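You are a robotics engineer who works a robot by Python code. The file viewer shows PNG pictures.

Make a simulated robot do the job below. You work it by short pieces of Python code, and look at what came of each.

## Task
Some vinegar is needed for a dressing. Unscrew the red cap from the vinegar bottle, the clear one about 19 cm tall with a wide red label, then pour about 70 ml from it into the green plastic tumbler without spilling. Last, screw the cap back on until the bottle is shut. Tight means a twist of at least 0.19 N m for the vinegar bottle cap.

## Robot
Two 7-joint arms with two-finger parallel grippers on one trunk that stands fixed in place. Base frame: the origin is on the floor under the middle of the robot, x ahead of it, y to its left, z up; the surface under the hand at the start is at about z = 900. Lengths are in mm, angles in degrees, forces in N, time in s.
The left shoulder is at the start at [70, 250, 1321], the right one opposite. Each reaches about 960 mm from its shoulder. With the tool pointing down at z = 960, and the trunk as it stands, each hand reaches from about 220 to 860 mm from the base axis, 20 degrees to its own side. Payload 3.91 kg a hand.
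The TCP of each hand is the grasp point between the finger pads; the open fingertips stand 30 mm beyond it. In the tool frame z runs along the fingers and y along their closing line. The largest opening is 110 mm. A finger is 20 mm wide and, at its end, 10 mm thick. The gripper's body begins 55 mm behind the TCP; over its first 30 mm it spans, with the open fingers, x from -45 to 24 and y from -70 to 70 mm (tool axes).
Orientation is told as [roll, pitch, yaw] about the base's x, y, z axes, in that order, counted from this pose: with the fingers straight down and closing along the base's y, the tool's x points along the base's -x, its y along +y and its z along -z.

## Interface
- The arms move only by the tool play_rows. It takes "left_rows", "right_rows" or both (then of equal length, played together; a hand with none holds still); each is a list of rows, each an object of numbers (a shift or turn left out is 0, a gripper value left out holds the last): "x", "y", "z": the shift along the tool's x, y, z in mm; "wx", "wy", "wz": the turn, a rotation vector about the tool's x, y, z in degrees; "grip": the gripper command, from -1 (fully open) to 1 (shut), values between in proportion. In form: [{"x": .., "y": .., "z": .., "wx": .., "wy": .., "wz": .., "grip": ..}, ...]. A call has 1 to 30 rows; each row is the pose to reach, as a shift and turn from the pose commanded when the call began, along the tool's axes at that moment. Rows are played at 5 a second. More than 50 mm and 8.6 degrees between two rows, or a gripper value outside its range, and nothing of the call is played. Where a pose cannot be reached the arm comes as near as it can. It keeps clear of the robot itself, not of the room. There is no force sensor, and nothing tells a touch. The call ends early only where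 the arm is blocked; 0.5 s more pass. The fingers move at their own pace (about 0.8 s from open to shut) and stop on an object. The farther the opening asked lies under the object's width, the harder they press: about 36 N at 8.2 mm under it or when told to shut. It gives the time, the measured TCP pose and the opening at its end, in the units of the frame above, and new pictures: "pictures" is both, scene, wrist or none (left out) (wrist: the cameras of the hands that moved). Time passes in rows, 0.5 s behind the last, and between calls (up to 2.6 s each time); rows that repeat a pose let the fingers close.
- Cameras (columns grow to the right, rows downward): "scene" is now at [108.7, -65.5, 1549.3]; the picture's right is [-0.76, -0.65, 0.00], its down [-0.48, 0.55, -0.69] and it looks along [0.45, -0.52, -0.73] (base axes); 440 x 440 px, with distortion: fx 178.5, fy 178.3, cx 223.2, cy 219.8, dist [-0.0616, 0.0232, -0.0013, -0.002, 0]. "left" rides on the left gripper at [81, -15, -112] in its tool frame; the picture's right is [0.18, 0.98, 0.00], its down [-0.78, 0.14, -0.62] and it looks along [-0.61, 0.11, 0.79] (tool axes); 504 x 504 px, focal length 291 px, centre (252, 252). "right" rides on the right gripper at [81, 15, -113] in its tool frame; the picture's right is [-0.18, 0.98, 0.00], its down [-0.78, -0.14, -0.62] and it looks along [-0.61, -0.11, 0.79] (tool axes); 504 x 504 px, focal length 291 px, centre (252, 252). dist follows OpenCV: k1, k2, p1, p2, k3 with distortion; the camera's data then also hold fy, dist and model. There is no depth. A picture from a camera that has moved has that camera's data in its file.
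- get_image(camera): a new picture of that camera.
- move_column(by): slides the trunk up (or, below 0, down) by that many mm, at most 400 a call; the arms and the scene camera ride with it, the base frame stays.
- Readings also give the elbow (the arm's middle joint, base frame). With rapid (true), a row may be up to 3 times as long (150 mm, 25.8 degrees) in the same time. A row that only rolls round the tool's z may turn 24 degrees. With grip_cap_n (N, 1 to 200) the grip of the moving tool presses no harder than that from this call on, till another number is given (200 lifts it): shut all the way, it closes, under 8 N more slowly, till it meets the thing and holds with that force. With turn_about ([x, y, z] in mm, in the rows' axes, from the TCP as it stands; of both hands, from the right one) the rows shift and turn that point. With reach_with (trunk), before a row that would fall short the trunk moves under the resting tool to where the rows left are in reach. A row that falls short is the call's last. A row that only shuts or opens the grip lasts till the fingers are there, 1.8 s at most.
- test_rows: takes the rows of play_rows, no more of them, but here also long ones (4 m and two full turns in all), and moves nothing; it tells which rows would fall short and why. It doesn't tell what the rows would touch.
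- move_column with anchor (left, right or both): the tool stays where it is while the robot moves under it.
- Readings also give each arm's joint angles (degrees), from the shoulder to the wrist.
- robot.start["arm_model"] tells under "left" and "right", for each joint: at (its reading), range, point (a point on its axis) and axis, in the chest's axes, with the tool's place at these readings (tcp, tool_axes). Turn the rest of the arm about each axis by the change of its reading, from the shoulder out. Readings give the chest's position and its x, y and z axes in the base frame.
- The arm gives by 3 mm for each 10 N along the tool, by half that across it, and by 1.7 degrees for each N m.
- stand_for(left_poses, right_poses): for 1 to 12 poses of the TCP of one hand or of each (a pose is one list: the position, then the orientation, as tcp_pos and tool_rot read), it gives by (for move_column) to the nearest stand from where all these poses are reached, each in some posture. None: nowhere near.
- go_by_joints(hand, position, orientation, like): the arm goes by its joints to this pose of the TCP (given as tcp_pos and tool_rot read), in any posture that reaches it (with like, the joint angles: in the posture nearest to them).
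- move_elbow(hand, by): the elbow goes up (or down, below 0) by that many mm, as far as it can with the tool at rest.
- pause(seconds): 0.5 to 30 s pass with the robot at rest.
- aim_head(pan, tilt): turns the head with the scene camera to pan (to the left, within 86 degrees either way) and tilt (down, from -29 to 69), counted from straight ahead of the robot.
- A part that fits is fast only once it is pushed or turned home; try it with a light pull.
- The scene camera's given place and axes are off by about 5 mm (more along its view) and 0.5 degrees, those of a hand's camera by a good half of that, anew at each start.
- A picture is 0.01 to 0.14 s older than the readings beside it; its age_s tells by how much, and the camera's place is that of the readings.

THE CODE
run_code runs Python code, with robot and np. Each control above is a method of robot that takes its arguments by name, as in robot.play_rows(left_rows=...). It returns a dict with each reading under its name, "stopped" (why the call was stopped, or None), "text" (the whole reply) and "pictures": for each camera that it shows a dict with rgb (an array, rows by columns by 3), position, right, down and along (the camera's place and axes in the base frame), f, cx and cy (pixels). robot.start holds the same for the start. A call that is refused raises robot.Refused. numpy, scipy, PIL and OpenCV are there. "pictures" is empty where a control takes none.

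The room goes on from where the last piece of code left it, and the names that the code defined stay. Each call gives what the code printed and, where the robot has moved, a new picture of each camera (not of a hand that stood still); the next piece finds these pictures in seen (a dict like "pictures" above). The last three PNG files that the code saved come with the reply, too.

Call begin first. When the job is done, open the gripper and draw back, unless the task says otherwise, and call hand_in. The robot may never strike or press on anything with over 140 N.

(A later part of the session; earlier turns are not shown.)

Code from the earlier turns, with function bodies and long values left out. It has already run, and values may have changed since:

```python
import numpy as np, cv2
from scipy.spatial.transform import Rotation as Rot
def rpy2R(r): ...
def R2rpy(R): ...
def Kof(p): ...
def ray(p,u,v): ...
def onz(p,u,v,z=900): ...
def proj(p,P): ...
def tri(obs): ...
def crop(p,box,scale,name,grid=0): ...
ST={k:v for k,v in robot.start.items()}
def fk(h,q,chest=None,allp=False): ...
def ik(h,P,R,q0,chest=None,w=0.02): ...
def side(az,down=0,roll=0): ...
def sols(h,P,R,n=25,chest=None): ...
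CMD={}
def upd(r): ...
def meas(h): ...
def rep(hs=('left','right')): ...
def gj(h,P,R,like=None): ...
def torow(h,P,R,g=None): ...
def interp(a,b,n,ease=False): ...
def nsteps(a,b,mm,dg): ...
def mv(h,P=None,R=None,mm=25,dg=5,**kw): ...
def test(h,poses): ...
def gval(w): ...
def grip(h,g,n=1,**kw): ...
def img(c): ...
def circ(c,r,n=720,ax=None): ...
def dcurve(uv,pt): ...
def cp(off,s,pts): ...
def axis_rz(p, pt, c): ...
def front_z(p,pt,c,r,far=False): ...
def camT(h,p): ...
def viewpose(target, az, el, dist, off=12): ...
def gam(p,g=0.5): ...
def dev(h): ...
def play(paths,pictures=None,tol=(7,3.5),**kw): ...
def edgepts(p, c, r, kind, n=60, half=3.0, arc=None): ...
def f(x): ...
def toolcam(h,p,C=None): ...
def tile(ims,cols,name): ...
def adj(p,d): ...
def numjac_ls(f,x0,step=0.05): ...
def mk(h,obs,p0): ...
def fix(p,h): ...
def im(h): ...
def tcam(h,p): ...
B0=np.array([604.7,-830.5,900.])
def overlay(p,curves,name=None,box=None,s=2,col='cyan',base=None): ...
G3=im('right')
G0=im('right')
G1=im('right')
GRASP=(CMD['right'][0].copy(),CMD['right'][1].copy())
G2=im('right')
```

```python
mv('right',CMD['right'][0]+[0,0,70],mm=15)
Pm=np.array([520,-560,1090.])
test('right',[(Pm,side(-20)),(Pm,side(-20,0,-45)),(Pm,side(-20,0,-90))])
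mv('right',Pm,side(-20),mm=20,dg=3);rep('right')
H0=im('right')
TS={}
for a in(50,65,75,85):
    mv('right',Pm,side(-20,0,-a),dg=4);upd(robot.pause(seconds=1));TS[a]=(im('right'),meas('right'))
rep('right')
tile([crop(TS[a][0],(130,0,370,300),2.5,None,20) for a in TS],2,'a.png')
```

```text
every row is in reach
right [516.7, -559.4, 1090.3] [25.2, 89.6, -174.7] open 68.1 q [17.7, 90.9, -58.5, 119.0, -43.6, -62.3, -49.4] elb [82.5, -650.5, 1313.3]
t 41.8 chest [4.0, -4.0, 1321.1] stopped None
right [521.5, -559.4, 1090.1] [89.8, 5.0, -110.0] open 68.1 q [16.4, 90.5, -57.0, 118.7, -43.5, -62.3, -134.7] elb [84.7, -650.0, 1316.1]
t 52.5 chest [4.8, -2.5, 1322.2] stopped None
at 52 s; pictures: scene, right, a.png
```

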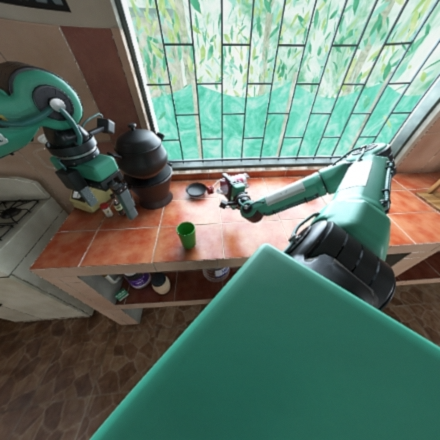

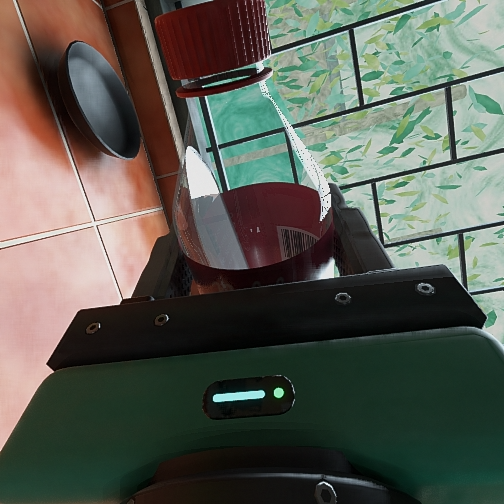

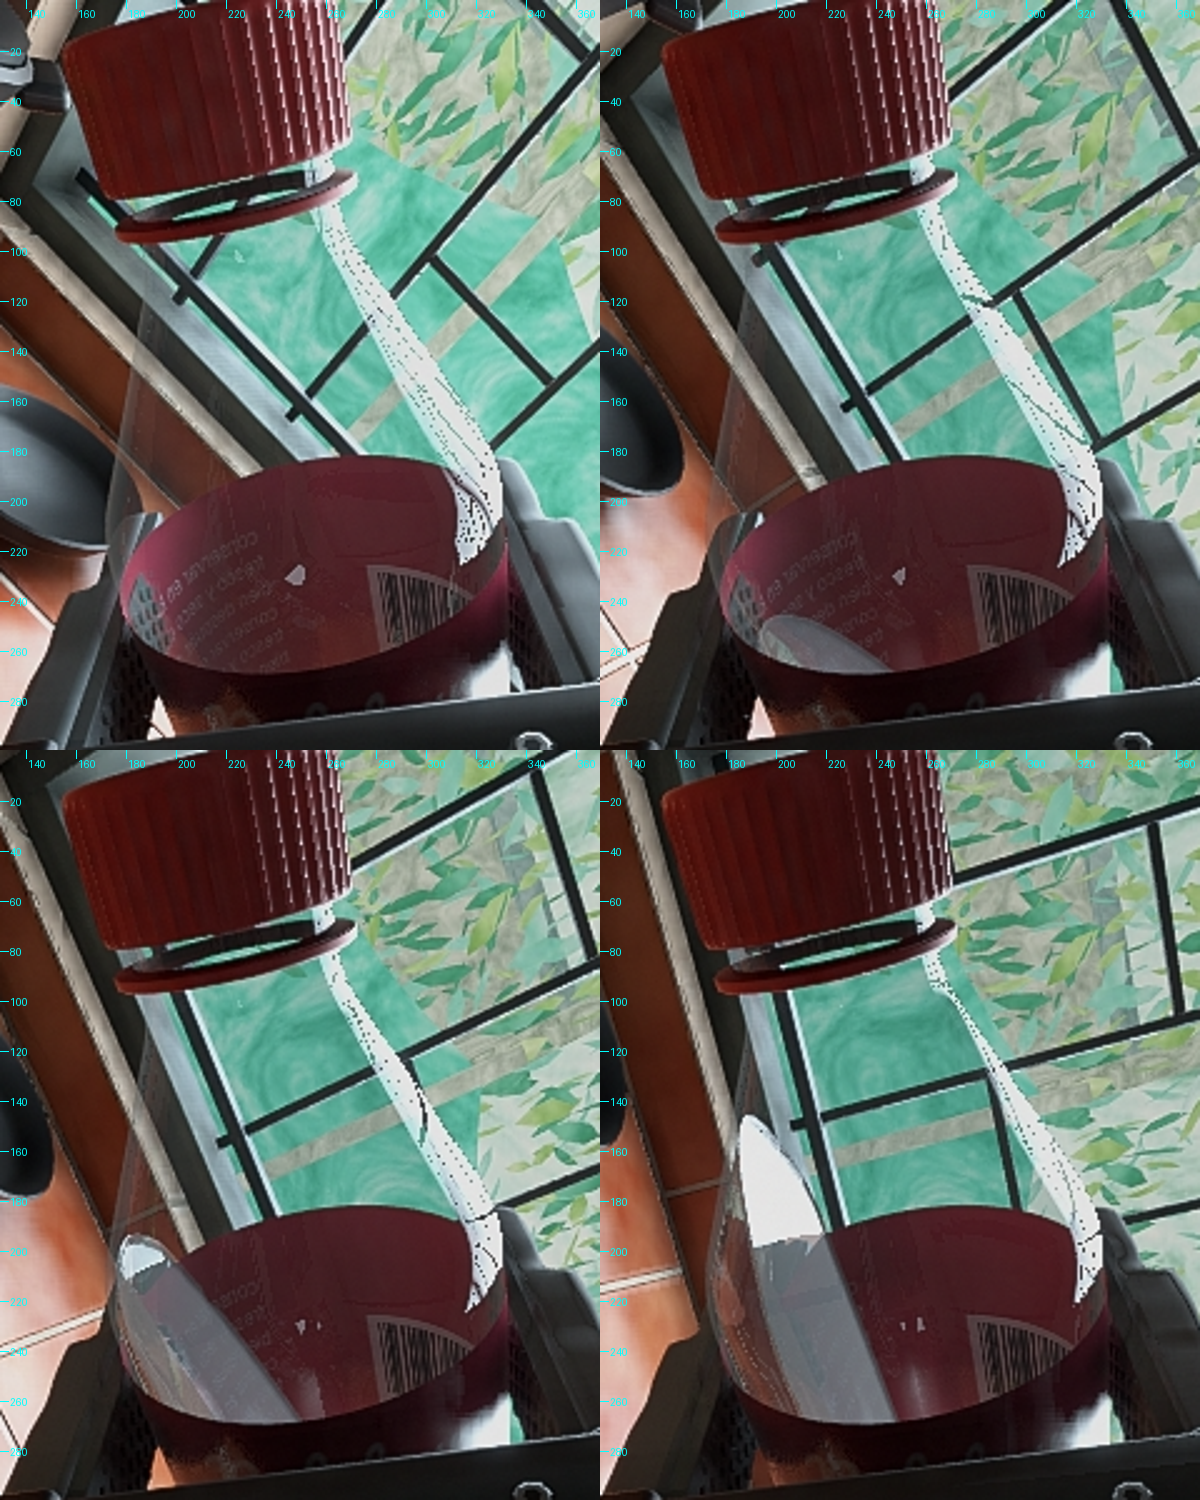

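```python
for a in(92,100):
    mv('right',Pm,side(-20,0,-a),dg=3);upd(robot.pause(seconds=1.5));TS[a]=(im('right'),meas('right'))
mv('right',Pm,side(-20,0,0),dg=5);rep('right')
crop(gam(TS[85][0],.7),(150,40,340,290),5,'a.png',10)
crop(gam(TS[92][0],.7),(150,40,340,290),5,'b.png',10)
crop(gam(TS[100][0],.7),(150,40,340,290),5,'c.png',10)
```

```text
right [519.8, -559.2, 1090.4] [-60.4, 89.8, 99.5] open 68.0 q [15.2, 90.6, -55.9, 118.9, -43.5, -62.6, -49.5] elb [82.7, -652.0, 1311.5]
t 61.5 chest [4.8, -2.5, 1322.2] stopped None
at 61 s; pictures: scene, right, a.png, b.png, c.png
```

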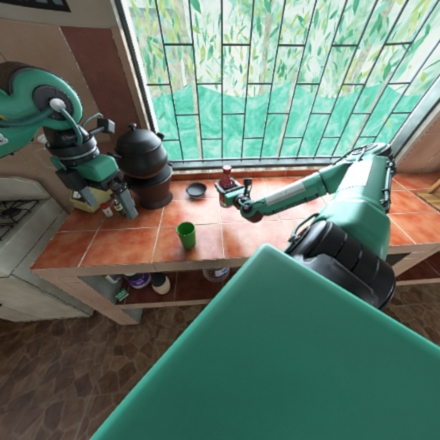

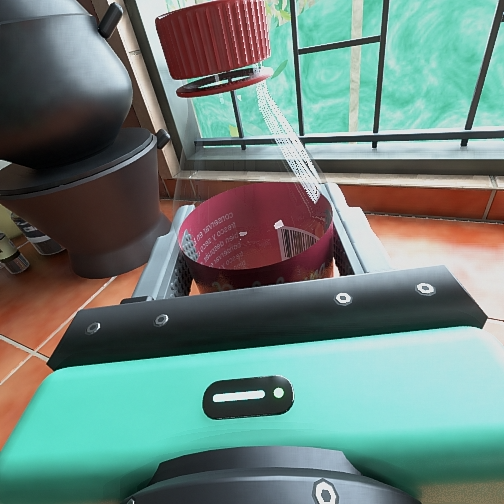

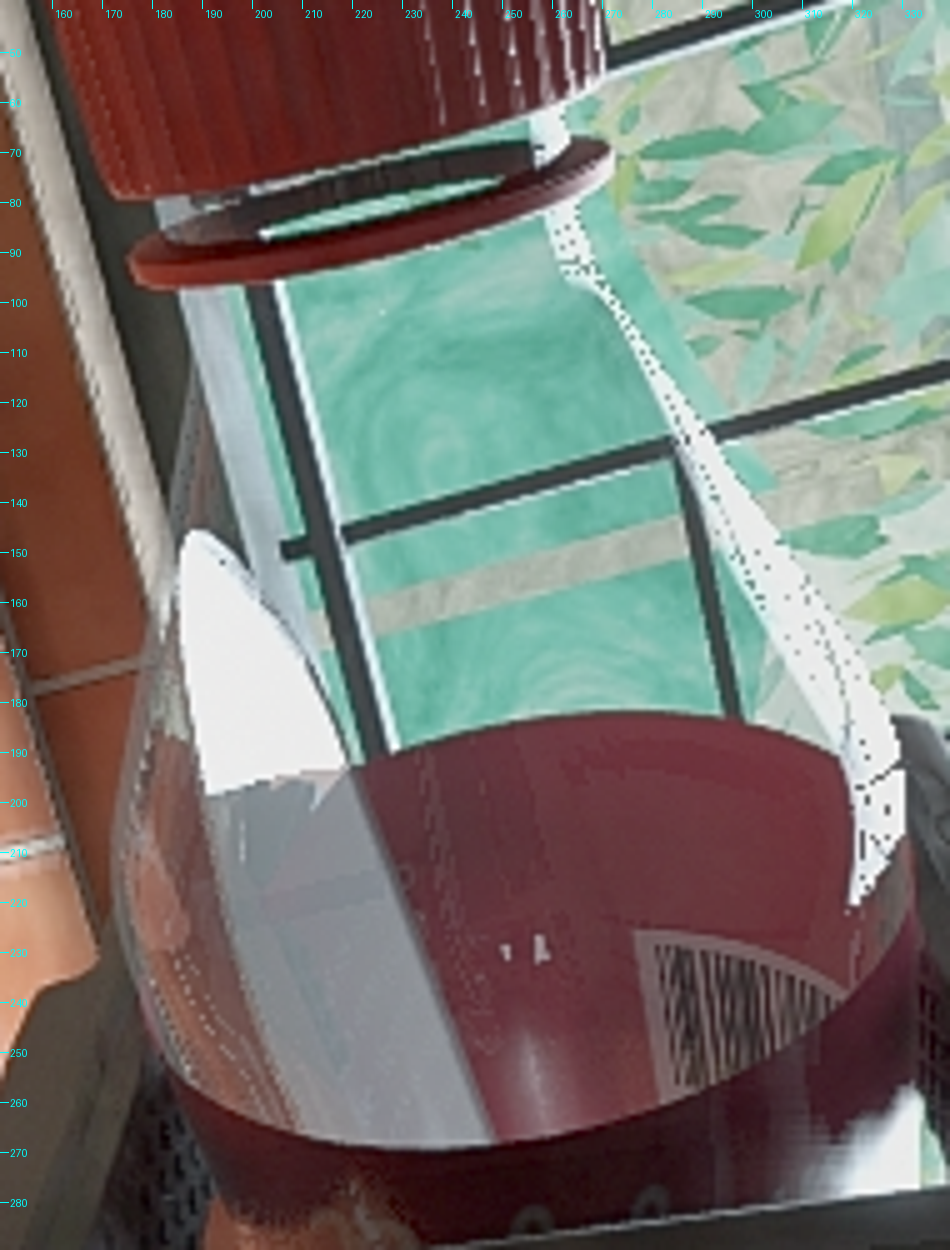

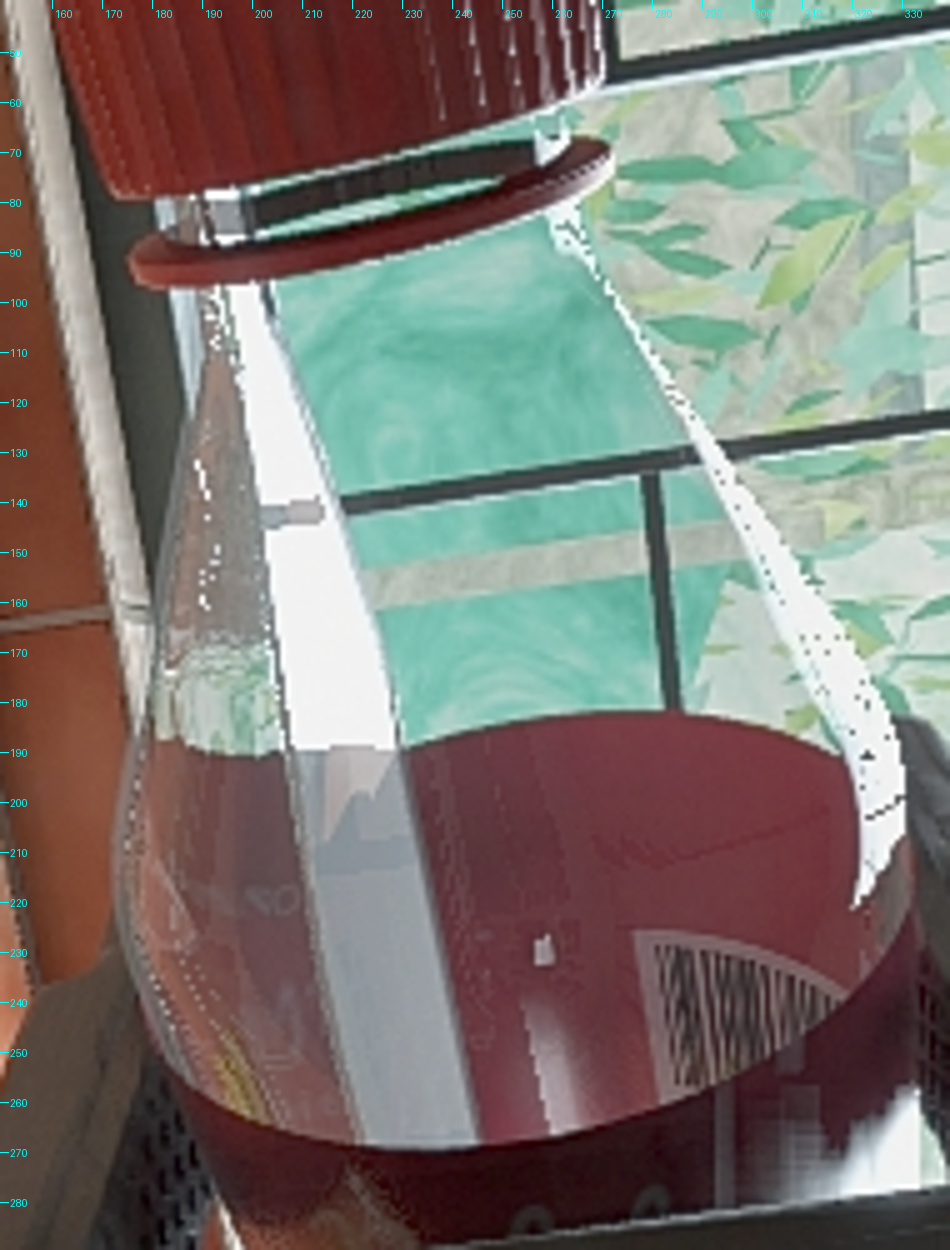

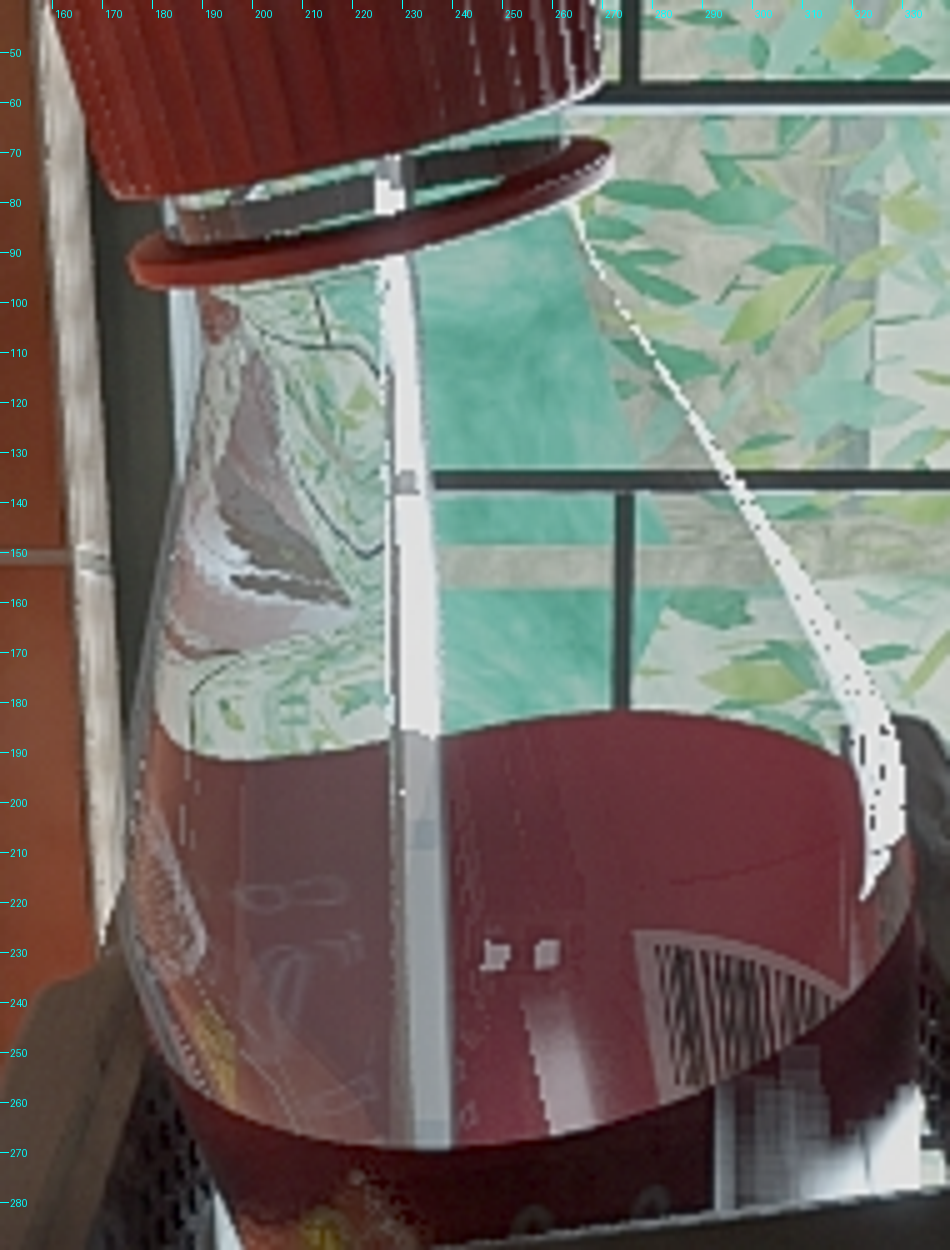

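```python
TR=tcam('right',TS[100][0])
c5=lambda pts: cp((150,40),5,pts)
lab=c5([(630,711),(780,730),(445,735),(420,1150),(600,1124),(760,1060),(250,1120),(170,1066),(850,995),(918,900)])
ringp=c5([(129,262),(613,160)]);ringb=c5([(200,288),(400,255),(520,215)]);capb=c5([(112,192),(603,82),(250,183),(420,135)])
def bpose(x):
    ax=np.array([1,np.tan(np.radians(x[3])),np.tan(np.radians(x[4]))]);ax/=np.linalg.norm(ax)
    base=np.array([0,x[1],x[2]])-ax*x[0];return base,ax
def f(x):
    base,ax=bpose(x);o=[]
    for h,r_,pts in((119.5,35.1,lab),(175,17.1,ringp),(174.2,17.1,ringb),(180,17.1,capb)):
        uv=proj(TR,circ(base+ax*h,r_,720,ax));o+=[dcurve(uv,q) for q in pts]
    return np.array(o)
r=numjac_ls(f,[106,0,0,0,0]);np.set_printoptions(precision=2);print(r.x,r.fun)
BX=r.x.copy();base,ax=bpose(BX)
def sil(p,pt,base,ax):
    d=ray(p,*pt);o=p['position']-base
    dp=d-ax*(d@ax);op=o-ax*(o@ax);t=-(op@dp)/(dp@dp);X=o+t*d
    return np.linalg.norm(op+t*dp),X@ax
for pt in c5([(160,205),(192,385),(168,520),(140,660),(118,790),(113,880),(567,130),(575,215),(600,275),(680,385),(745,480),(810,570),(870,670),(900,750),(912,860)]): print(np.array(sil(TR,pt,base,ax)))
overlay(TR,[circ(base+ax*h,r_,80,ax) for h,r_ in((119.5,35.1),(175,17.1),(180,17.1),(195,17.1))],'a.png',(140,0,350,290),4)
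for a in TS: print(a,TS[a][1][1].T@[0,0,1],np.degrees(np.arccos(ax@(TS[a][1][1].T@[0,0,1]))))
```

```text
[106.15  -0.09   0.12  -0.89  -0.21] [-0.02 -0.15 -0.66 -0.12  0.49  0.52 -0.36 -0.88  0.25 -1.44 -0.32  0.38  0.97  0.57  1.48 -0.22 -1.79 -1.84 -0.07]
[ 13.72 178.16]
[ 15.17 167.15]
[ 19.79 158.95]
[ 25.21 149.98]
[ 30.35 141.14]
[ 33.39 134.41]
[ 14.05 176.96]
[ 13.78 171.97]
[ 14.92 168.04]
[ 19.58 160.04]
[ 23.6  152.81]
[ 27.9  145.65]
[ 32.05 137.45]
[ 34.17 130.57]
[ 34.91 120.22]
50 [ 0.65  0.76 -0.  ] 50.69073039225592
65 [ 0.42  0.91 -0.  ] 65.79095025637925
75 [ 0.26  0.97 -0.  ] 75.79015264069803
85 [ 0.09  1.   -0.  ] 85.89008290705524
92 [-0.03  1.    0.  ] 92.89112342922328
100 [-0.17  0.99 -0.  ] 100.6903487176665
at 61 s; pictures: a.png
```

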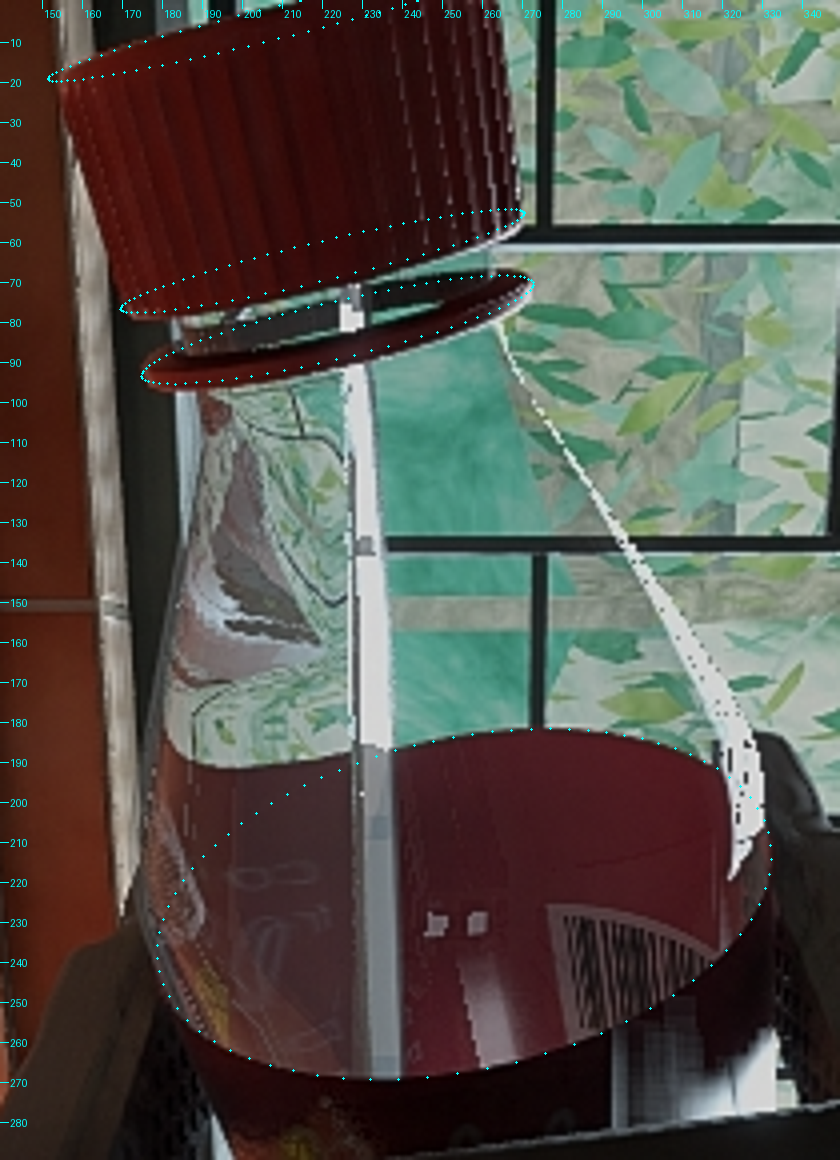

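```python
PH=np.array([0,4,10,120,126,131,135,138,141,146,153,160,167.5,172,178,193]);PR=np.array([29,33,34.8,34.9,34.7,34.1,33.1,31.9,30.4,27.6,23.5,19.4,15.1,13.9,13.8,13.8])
def rin(h,w): return np.interp(h,PH,PR)-w
def vol(tilt,lev,w=1.0,h0=3.0,hm=193):
    # lev: height of the surface above the bottle's base centre; tilt in deg
    h=np.arange(h0+.125,hm,.25);r=rin(h,w);s,c=np.sin(np.radians(tilt)),np.cos(np.radians(tilt))
    u=np.clip((lev-h*c)/s/r,-1,1)
    return (r*r*(np.arccos(-u)+u*np.sqrt(1-u*u))).sum()*.25/1000
def surf(base,ax,up,lev,w=1.0):
    c=ax@up;e=up-ax*c;s=np.linalg.norm(e);e/=s;e2=np.cross(ax,e)
    h=np.arange(3,193,.1);r=rin(h,w);u=(lev-h*c)/s;m=np.abs(u)<r
    h,r,u=h[m],r[m],u[m];v=np.sqrt(r*r-u*u)
    A=base+np.outer(h,ax)+np.outer(u,e)
    return np.r_[A+np.outer(v,e2),(A-np.outer(v,e2))[::-1]]
LQ={85:c5([(200,529),(250,575),(310,660),(357,768),(430,960),(495,1138),(178,620),(190,730),(205,830),(245,990),(300,1125)]),
92:c5([(275,310),(310,410),(350,540),(385,660),(405,760),(445,960),(480,1138),(228,340),(260,520),(285,730),(320,960),(358,1138)]),
100:c5([(415,280),(430,450),(440,660),(448,900),(455,1140),(383,300),(386,480),(390,760),(400,960),(412,1140)]),
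75:cp((130,-300),2.5,[(130,1236),(165,1245),(220,1310),(297,1418)]),
65:cp((130-240,0),2.5,[(790,616),(830,628),(888,671),(760,635)])}
def fitlev(pts,Rm,w,x=None):
    base,ax=bpose(BX if x is None else x);up=Rm.T@[0,0,1];tilt=np.degrees(np.arccos(ax@up))
    def res(lev):
        S=surf(base,ax,up,lev,w)
        if len(S)<10: return np.ones(len(pts))*99
        uv=proj(TR,S);return np.array([dcurve(uv,q) for q in pts])
    def cost(lev):
        S=surf(base,ax,up,lev,w)
        if len(S)<10: return 1e6
        uv=proj(TR,S);return sum(np.linalg.norm(uv-q,axis=1).min()**2 for q in pts)
    c=np.cos(np.radians(tilt));Ls=np.arange(-45,15,1.)+110*c
    l=Ls[np.argmin([cost(l) for l in Ls])];Ls=l+np.arange(-1,1,.05);l=Ls[np.argmin([cost(l) for l in Ls])]
    return tilt,l,vol(tilt,l,w),res(l)
np.set_printoptions(precision=1)
for w in(0.5,1.0,2.0,3.0):
    print('w',w)
    for a in LQ:
        t,l,v,rs=fitlev(LQ[a],TS[a][1][1],w);print(a,round(t,2),round(l,2),round(v,1),rs)
```

```text
w 0.5
85 85.89 -9.02 125.3 [ 2.1  1.  -0.  -0.3 -0.4 -0.1  2.3  1.5  0.7  0.3  0.4]
92 92.89 -18.45 128.0 [-0.1 -0.5 -0.1 -0.3 -0.1 -0.2 -0.1 -0.8  0.4 -0.2 -0.1 -0.9]
100 100.69 -30.61 127.1 [-0.8 -1.4 -0.8 -0.8 -0.7 -0.9 -1.2 -1.4 -0.2  0.3]
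75 75.79 2.4 118.4 [ 2.3 -1.9 -1.2  0. ]
65 65.79 11.46 114.7 [-0.7 -1.7 -0.4  1.7]
w 1.0
85 85.89 -8.97 120.2 [ 1.3  0.6 -0.2 -0.5 -0.6 -0.2  1.6  0.9  0.1 -0.3 -0.2]
92 92.89 -18.5 121.4 [-0.5 -0.9 -0.4 -0.6 -0.4 -0.4 -0.3 -1.1  0.2 -0.4 -0.3 -1.2]
100 100.69 -30.66 120.5 [-1.  -1.6 -1.  -0.9 -0.9 -0.9 -1.1 -1.3 -0.2  0.3]
75 75.79 2.7 115.8 [ 1.8 -1.8 -1.1  0.2]
65 65.79 12.16 115.0 [ 0.3 -0.9  0.3  1.4]
w 2.0
85 85.89 -8.82 110.8 [-1.  -0.1 -0.6 -0.7 -0.7 -0.4  0.  -0.4 -1.1 -1.7 -1.6]
92 92.89 -18.5 109.7 [-1.2 -1.4 -0.8 -0.9 -0.6 -0.6 -0.6 -1.9 -0.4 -0.9 -0.9 -1.8]
100 100.69 -30.66 108.7 [-1.1 -1.7 -1.1 -1.  -0.9 -1.1 -1.3 -1.5 -0.4  0.1]
75 75.79 3.45 111.9 [ 0.9 -1.2 -0.4  0.8]
65 65.79 12.91 111.5 [-0.  -0.6  0.7 -0.8]
w 3.0
85 85.89 -8.62 102.1 [-3.8 -0.8 -0.8 -0.8 -0.8 -0.4 -1.6 -1.8 -2.5 -3.1 -3. ]
92 92.89 -18.5 98.6 [-2.  -2.  -1.2 -1.2 -0.9 -0.9 -0.8 -2.8 -1.  -1.5 -1.5 -2.5]
100 100.69 -30.71 97.2 [-1.4 -2.  -1.3 -1.2 -1.1 -1.1 -1.4 -1.5 -0.5 -0. ]
75 75.79 4.25 108.4 [-0.3 -0.5  0.5  1.5]
65 65.79 13.91 109.5 [ 0.4  0.2  1.4 -2.5]
at 61 s; pictures: none, as the robot has not moved
```

```python
for t in (88,90,91,92,93,94,95,96,97,98,100):
    print(t,round(vol(t,193*np.cos(np.radians(t))-12.8*np.sin(np.radians(t))),1),end=' | ')
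print()
base,ax=bpose(BX)
Rfix=Rot.align_vectors([[1,0,0]],[ax])[0].as_matrix()  # tool->bottle-aligned
Wp=np.array([605,-205,1105.]);RW=side(5)@Rfix
print(RW@ax)
test('right',[(np.array([520,-500,1150.]),side(-10)),(Wp+[0,0,45],RW),(Wp,RW)])
mv('left',[560,-100,1340],rpy2R([0,0,20]),mm=25,dg=8)
mv('right',[520,-520,1150],side(-15),mm=20,dg=3)
mv('right',Wp+[0,0,45],RW,mm=20,dg=3)
mv('right',Wp,RW,mm=12);upd(robot.pause(seconds=1));rep();print(dev('right'))
```

```text
88 174.6 | 90 135.9 | 91 117.4 | 92 99.6 | 93 82.7 | 94 66.8 | 95 52.3 | 96 39.5 | 97 29.2 | 98 21.7 | 100 11.8 | 
[ 0. -0.  1.]
every row is in reach
Traceback (most recent call last):
  File "code24", line 10, in <module>
    mv('left',[560,-100,1340],rpy2R([0,0,20]),mm=25,dg=8)
    ~~^^^^^^^^^^^^^^^^^^^^^^^^^^^^^^^^^^^^^^^^^^^^^^^^^^^
  File "code4", line 47, in mv
    return play({h:interp(CMD[h],b,n,ease=n>3)},**kw)
  File "code12", line 12, in play
    r=upd(robot.play_rows(**a,**kw))
          ~~~~~~~~~~~~~~~^^^^^^^^^^
Refused: row 5 steps farther than a row can; nothing moved
at 61 s; pictures: scene
```

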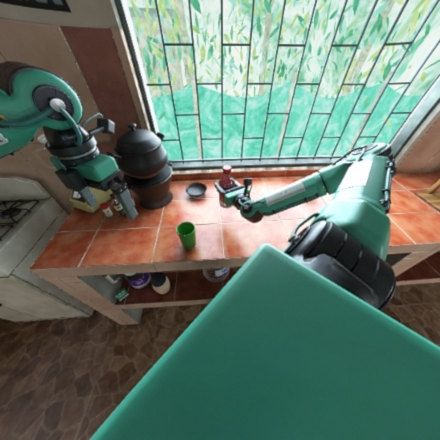

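```python
mv('left',[560,-100,1340],rpy2R([0,0,20]),mm=25,dg=6)
mv('right',[520,-520,1150],side(-15),mm=20,dg=3)
mv('right',Wp+[0,0,45],RW,mm=20,dg=3)
mv('right',Wp,RW,mm=12);upd(robot.pause(seconds=1));rep();print(dev('right'))
```

```text
left [559.7, -99.4, 1339.4] [-0.4, -0.1, 20.1] open 109.8 q [108.5, 2.7, -82.8, 76.0, -73.8, 101.5, -83.7] elb [450.3, 248.8, 1449.8]
right [604.7, -206.1, 1105.4] [-72.3, 89.1, 112.6] open 68.0 q [34.4, 49.8, -61.7, 123.0, -35.4, -58.4, -92.6] elb [229.0, -543.3, 1103.5]
t 72.0 chest [5.3, -0.3, 1320.3] stopped None
(array([-0.3, -1.1,  0.4]), array([-0. ,  0.1, -0.1]))
at 72 s; pictures: scene, right, left
```

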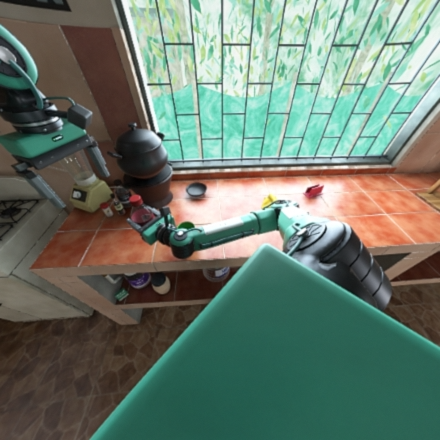

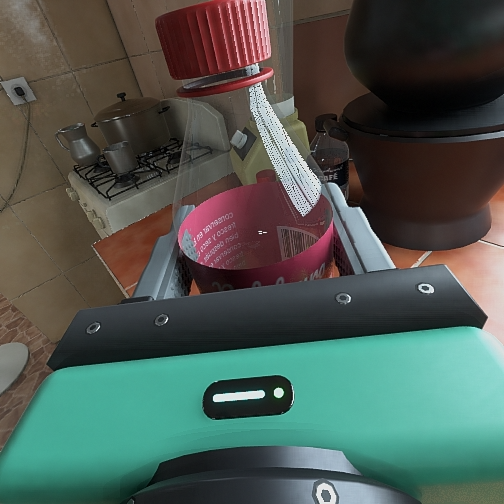

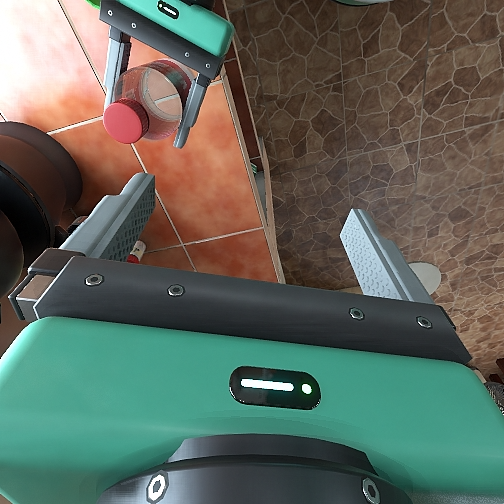

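```python
def bworld():
    P,R=meas('right');b,a=bpose(BX);return P+R@b,R@a
bw,aw=bworld();capT=bw+aw*195;print(capT,aw)
def roll(h,P,ang,R=None,step=15,**kw):
    # turn about world z by ang (deg) while moving to P
    p0,r0=CMD[h];n=max(1,int(np.ceil(abs(ang)/step)));P=p0 if P is None else np.array(P,float)
    path=[(p0+(P-p0)*i/n,Rot.from_euler('z',ang*i/n,degrees=True).as_matrix()@r0) for i in range(1,n+1)]
    return play({h:path},**kw)
def wait(s=0.5): return upd(robot.pause(seconds=s))
mv('left',capT+[0,0,55],rpy2R([0,0,20]),mm=18);wait();rep('left');print(ST['text'])
HV=[]
HV.append((im('left'),meas('left'),meas('right')))
roll('left',None,90);wait();rep('left');HV.append((im('left'),meas('left'),meas('right')))
roll('left',None,90);wait();rep('left');HV.append((im('left'),meas('left'),meas('right')))
tile([overlay(p,[circ(capT,17.1,40),circ(bw+aw*119.5,35.1,60)],None,(170,60,330,240),4) for p,_,_ in HV],3,'a.png')
```

```text
[ 604.9 -205.9 1194.3] [0. 0. 1.]
left [603.8, -207.0, 1250.1] [-0.4, -0.1, 20.1] open 109.8 q [102.0, -14.4, -88.2, 53.2, -80.1, 95.5, -91.6] elb [445.6, 131.9, 1406.8]
t 74.8 chest [5.1, -2.4, 1319.8] stopped None
clock: 74.8
left_tcp_pos: [603.8, -207.0, 1250.1]
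left_tool_rot: [-0.4, -0.1, 20.1]
left_opening: 109.8
left_joint angles: [102.0, -14.4, -88.2, 53.2, -80.1, 95.5, -91.6]
left_elbow: [445.6, 131.9, 1406.8]
right_tcp_pos: [604.7, -206.3, 1105.3]
right_tool_rot: [-72.6, 89.2, 112.3]
right_opening: 68.0
right_joint angles: [34.4, 49.7, -61.7, 123.0, -35.3, -58.4, -92.7]
right_elbow: [230.7, -546.5, 1099.8]
trunk travel left (down, up): [-756.0, 184.0]
chest position: [5.1, -2.4, 1319.8]
chest axes: [[1.0, 0.0, -0.004], [0.0, 1.0, 0.002], [0.004, -0.002, 1.0]]
head pan, tilt: [-49.1, 46.5]
left [604.4, -206.5, 1250.5] [-0.1, 0.4, 109.9] open 109.8 q [103.9, -14.2, -91.5, 53.5, -76.5, 93.4, -2.2] elb [441.0, 134.7, 1409.6]
t 76.9 chest [5.1, -2.2, 1319.8] stopped None
left [604.6, -206.5, 1250.1] [0.2, 0.1, -160.1] open 109.8 q [106.5, -14.5, -96.2, 53.2, -71.3, 90.9, 87.0] elb [438.9, 131.8, 1428.7]
t 78.9 chest [5.1, -2.3, 1319.8] stopped None
at 79 s; pictures: scene, left, a.png
```

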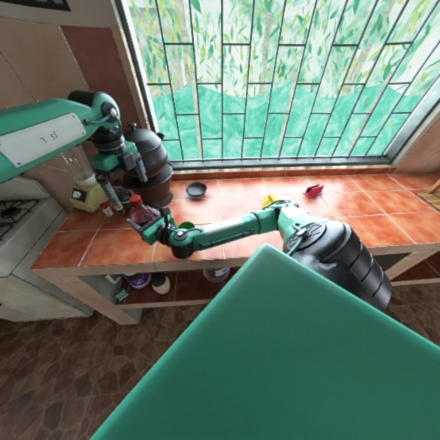

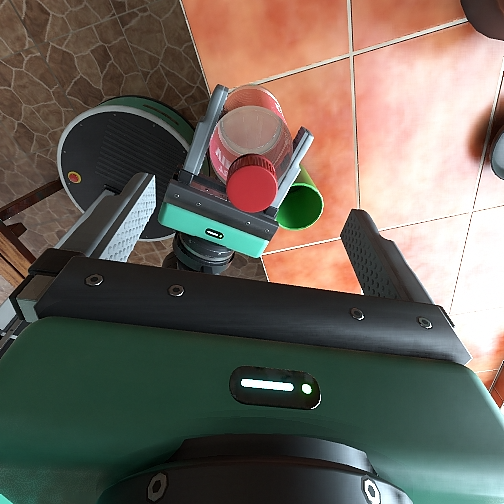

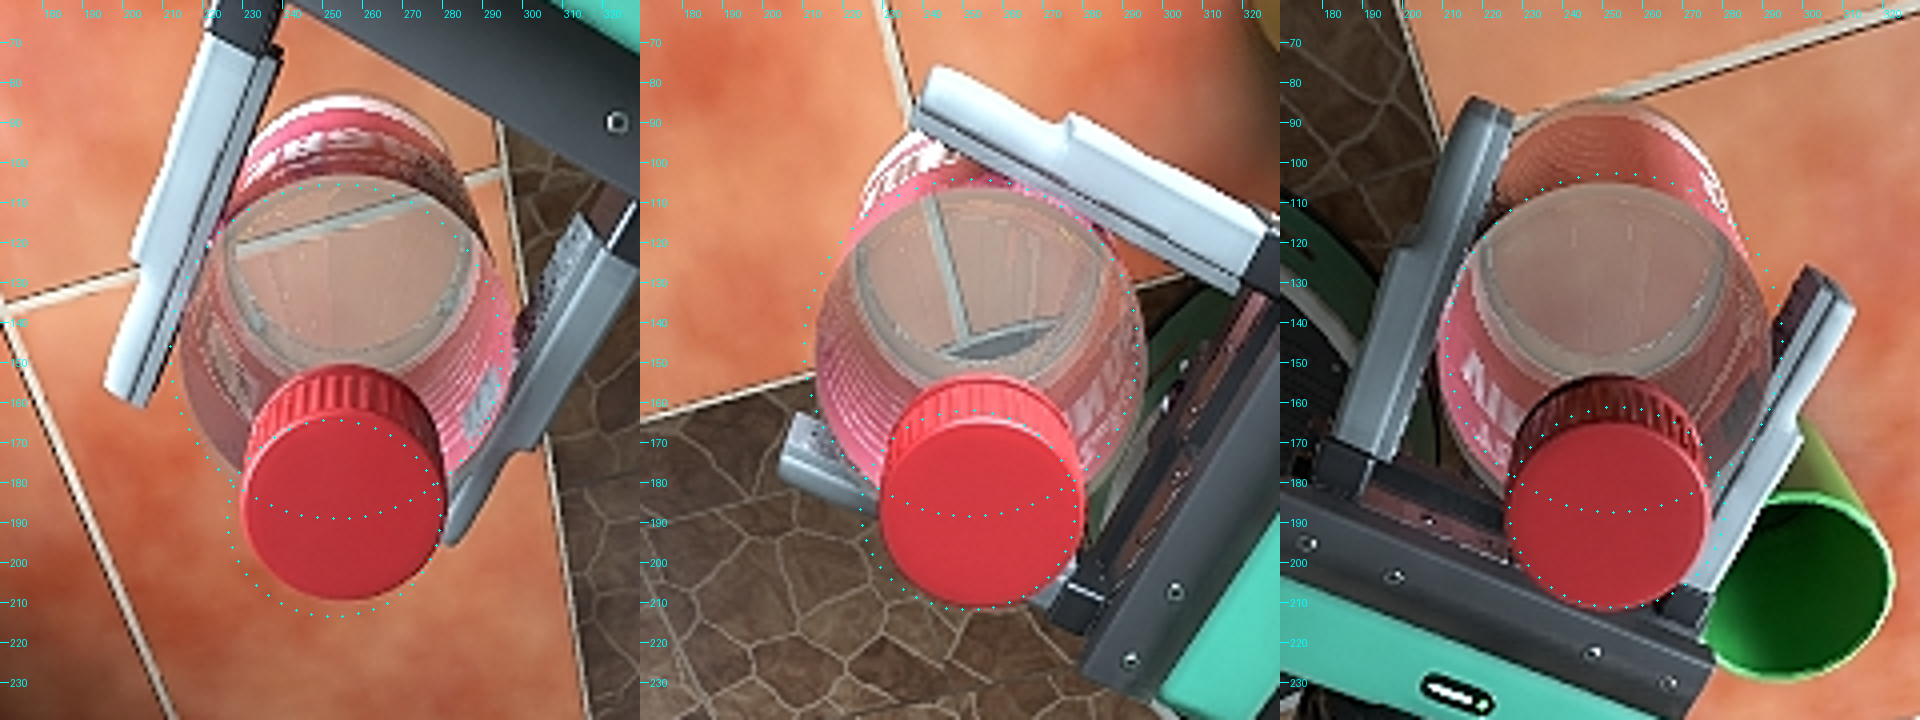

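```python
TL=tcam('left',HV[0][0])
def camfrom(h,P,R,p):
    t=tcam(h,p);q=dict(t);q['position']=P+R@t['position']
    for k in('right','down','along'): q[k]=R@t[k]
    return q
uvs=[(255.5,186.2),(255.2,187.5),(251.5,187.7)]
print(tri([(p,*uv) for (p,_,_),uv in zip(HV,uvs)]))
print(tri([(camfrom('left',*m,p),*uv) for (p,m,_),uv in zip(HV,uvs)]))
print(tri([(camfrom('left',CMD['left'][0],rpy2R([0,0,y]),p),*uv) for (p,m,_),uv,y in zip(HV,uvs,(20,110,200))]),CMD['left'][0])
# label top circle centre and base
uv2=[(255,145),(255,146.3),(250.2,146.3)]
print(tri([(camfrom('left',CMD['left'][0],rpy2R([0,0,y]),p),*uv) for (p,m,_),uv,y in zip(HV,uv2,(20,110,200))]))
print(tri([(camfrom('left',*m,p),*uv) for (p,m,_),uv in zip(HV,uv2)]))
```

```text
(array([ 602.7, -205.7, 1190.6]), [array([-0.4, -0.7]), array([-0.9,  0.5]), array([0.1, 0.2])])
(array([ 603.2, -206.3, 1192.7]), [array([ 0. , -0.3]), array([-0.3,  0.2]), array([0.2, 0.1])])
(array([ 603.7, -205.4, 1192.5]), [array([-0.4, -0.7]), array([-0.6,  0.7]), array([0.2, 0. ])]) [ 604.9 -205.9 1249.3]
(array([ 603.3, -204.9, 1110.2]), [array([ 0.2, -0.8]), array([-0.7,  0.9]), array([ 1., -0.])])
(array([ 603. , -206.2, 1109.8]), [array([ 0.7, -0.6]), array([-0.5,  0.6]), array([1.2, 0. ])])
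at 79 s; pictures: none, as the robot has not moved
```

```python
CC=np.array([603.7,-205.6,1192.5])
grip('left',gval(56))
roll('left',None,-195,step=20)
mv('left',CC+[0,0,30-10],mm=8);wait();rep('left');print(dev('left'))
A=im('right');B=im('left')
tile([crop(A,(80,0,360,200),3.5,None,20),crop(B,(120,120,400,320),3.5,None,20)],1,'a.png')
```

```text
left [603.3, -206.1, 1212.0] [-0.1, -0.1, 5.0] open 56.0 q [98.5, -13.8, -88.9, 55.2, -83.1, 93.6, -105.6] elb [446.7, 132.4, 1378.1]
t 84.2 chest [5.2, -2.2, 1319.8] stopped None
(array([-0.4, -0.5, -0.5]), array([-0.1, -0.1, -0. ]))
at 84 s; pictures: scene, left, a.png
```

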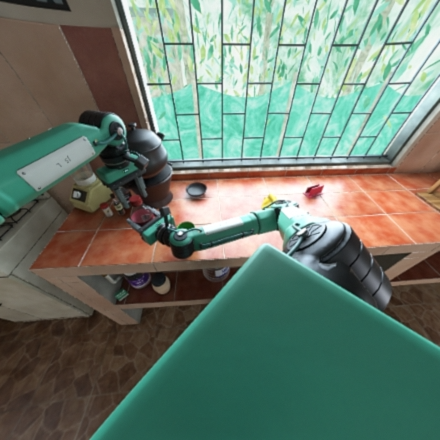

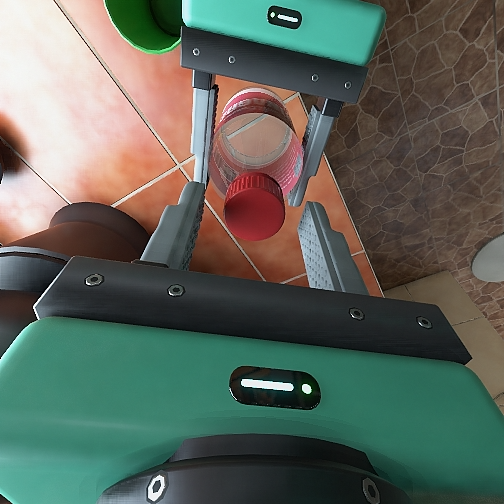

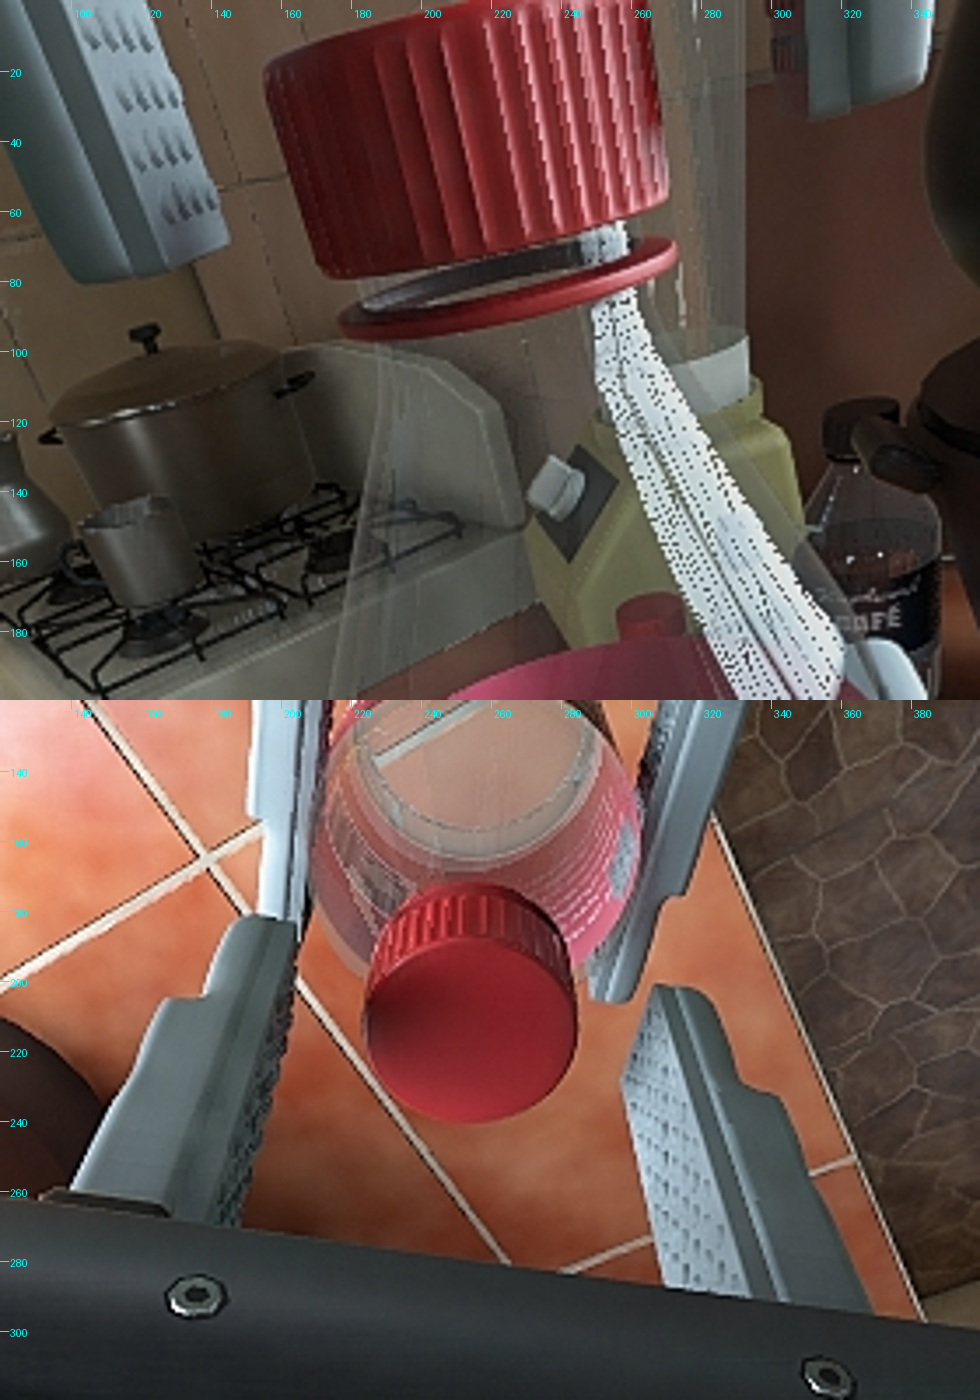

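```python
# left fingertip inner corners seen by the right camera, in right tool frame
pts=cp((80,0),3.5,[(158,274),(230,244),(812,120),(775,117)])
def f(x):
    c=np.array(x[:3]);Pp=c+np.array([[0,-28,-10],[0,-28,10],[0,28,-10],[0,28,10]])@Rfix
    return (proj(TR,Pp)-np.array(pts)).ravel()
r=numjac_ls(f,[77,0,0]);print(r.x,r.fun)
base,ax=bpose(BX);print('axis at that height',base+ax*((r.x[0]-base[0])/ax[0]),'h',(r.x-base)@ax)
print('cap in left tool frame',[TL['position']+ray(TL,254.3,212.5)*(z-TL['position'][2])/ray(TL,254.3,212.5)[2] for z in(18,19.5,21)])
```

```text
[76.9 -0.9 -2.9] [ 0.8 -0.2 -1.2  0.  -0.1  0.6  0.3 -0.5]
axis at that height [76.9 -1.3 -0.2] h 183.02008742937358
cap in left tool frame [array([ 3.4, -0.2, 18. ]), array([ 2.6, -0.1, 19.5]), array([ 1.7,  0.1, 21. ])]
at 84 s; pictures: none, as the robot has not moved
```

```python
mv('left',CMD['left'][0]+[0,0,-2],mm=2);wait()
Q=[(im('left'),meas('left'))]
for a in(90,90):
    roll('left',None,a,step=20);wait();Q.append((im('left'),meas('left')));print(dev('left'))
tile([overlay(tcam('left',p),[circ([0,0,16.5],17,40)],None,(205,160,305,260),6) for p,_ in Q],3,'a.png')
```

```text
(array([-1.1,  0.3, -0.9]), array([-0.3, -0.3, -0.2]))
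(array([-0.1,  0.4,  0.4]), array([-0.1, -0.3, -0.2]))
at 89 s; pictures: scene, left, a.png
```

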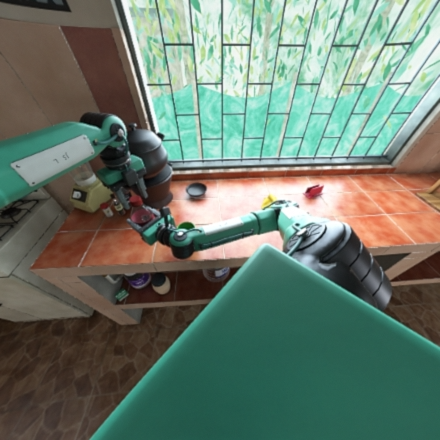

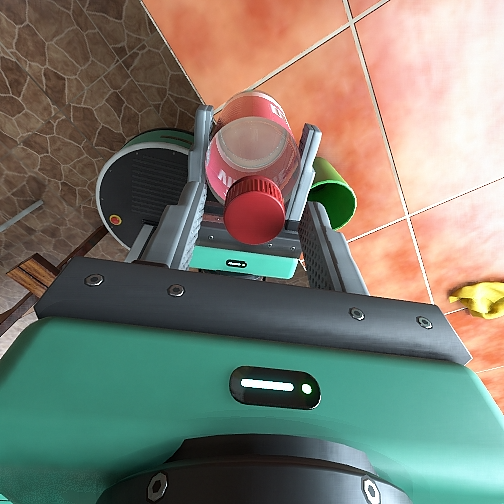

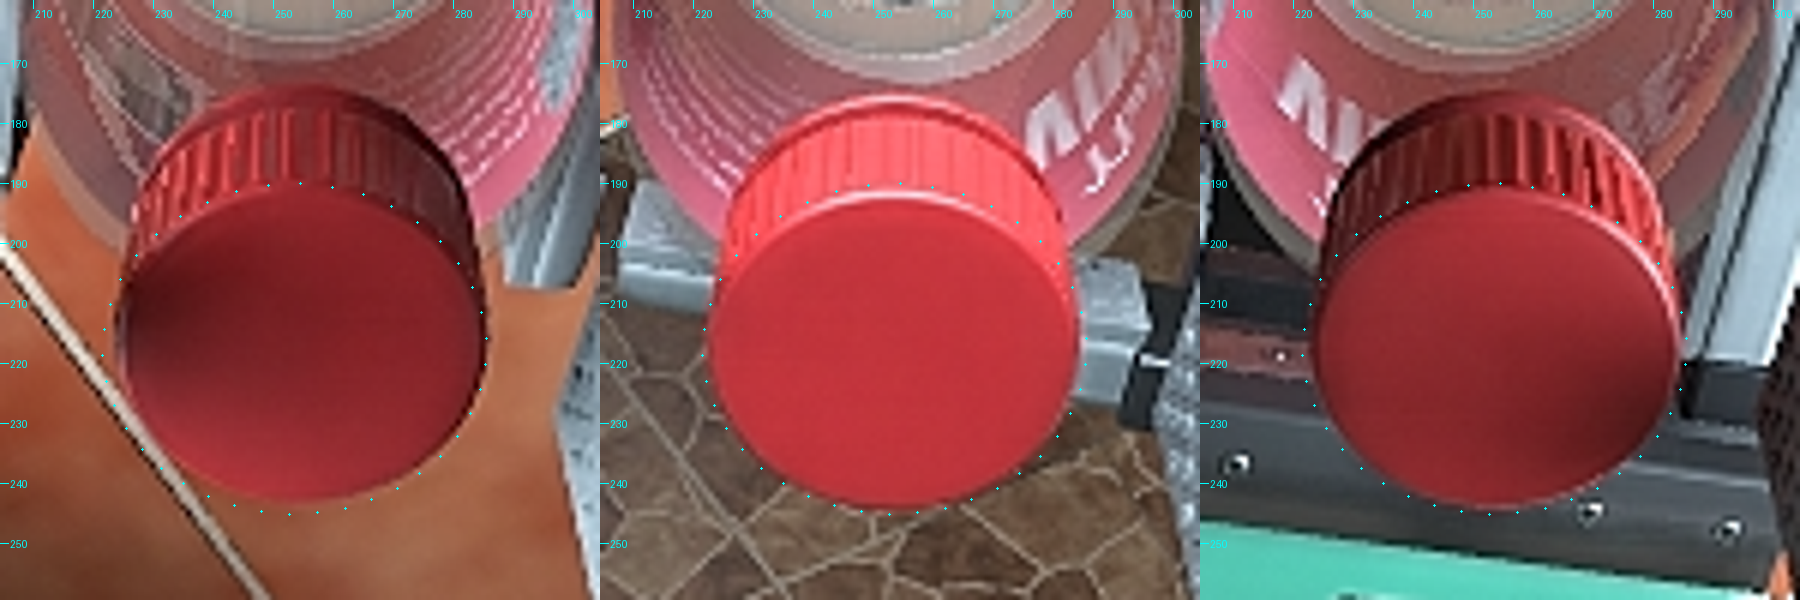

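```python
roll('left',None,-230,step=20);wait();rep('left')
grip('left',gval(42));grip('left',1);wait(1);rep();print(dev('left'),dev('right'))
U0=(im('right'),im('left'));CAP0=(CMD['left'][0].copy(),CMD['left'][1].copy());WR=(CMD['right'][0].copy(),CMD['right'][1].copy());YAW=-45
roll('left',CMD['left'][0]+[0,0,0.3],50,step=5);YAW+=50;wait();rep();print(dev('left'),dev('right'))
U1=(im('right'),im('left'))
tile([crop(U0[0],(110,0,350,290),3,None,20),crop(U1[0],(110,0,350,290),3,None,20)],2,'a.png')
```

```text
left [604.0, -205.1, 1211.0] [0.3, -0.2, -45.1] open 56.0 q [97.7, -13.7, -88.0, 55.7, -84.4, 94.1, -155.3] elb [448.3, 136.7, 1374.5]
t 92.6 chest [5.7, -1.0, 1321.5] stopped None
left [603.3, -205.4, 1210.0] [0.2, -0.3, -45.1] open 32.1 q [97.6, -13.6, -88.0, 55.8, -84.5, 93.9, -155.3] elb [452.1, 136.6, 1377.0]
right [604.8, -206.0, 1105.4] [-68.0, 89.1, 117.2] open 68.0 q [34.3, 49.7, -61.8, 122.9, -35.5, -58.4, -92.6] elb [228.4, -547.1, 1101.3]
t 95.0 chest [5.7, -1.0, 1321.5] stopped None
(array([-0.4,  0.2, -0.5]), array([-0.1, -0.4, -0.1])) (array([-0.2, -1. ,  0.4]), array([-0.1,  0.1,  0.2]))
left [602.9, -206.2, 1211.9] [0.3, -0.3, 5.1] open 32.1 q [98.4, -14.0, -89.1, 55.2, -83.1, 93.7, -105.5] elb [446.7, 136.3, 1377.3]
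right [605.0, -204.6, 1105.3] [-68.9, 89.2, 115.8] open 68.0 q [34.3, 49.5, -61.8, 122.9, -35.5, -58.8, -92.8] elb [232.2, -542.0, 1100.0]
t 98.0 chest [5.7, -1.1, 1321.5] stopped None
(array([-0.8, -0.6,  1.1]), array([ 0.3, -0.3,  0.1])) (array([0. , 0.4, 0.3]), array([-0.2,  0.1, -0.3]))
at 98 s; pictures: scene, right, left, a.png
```

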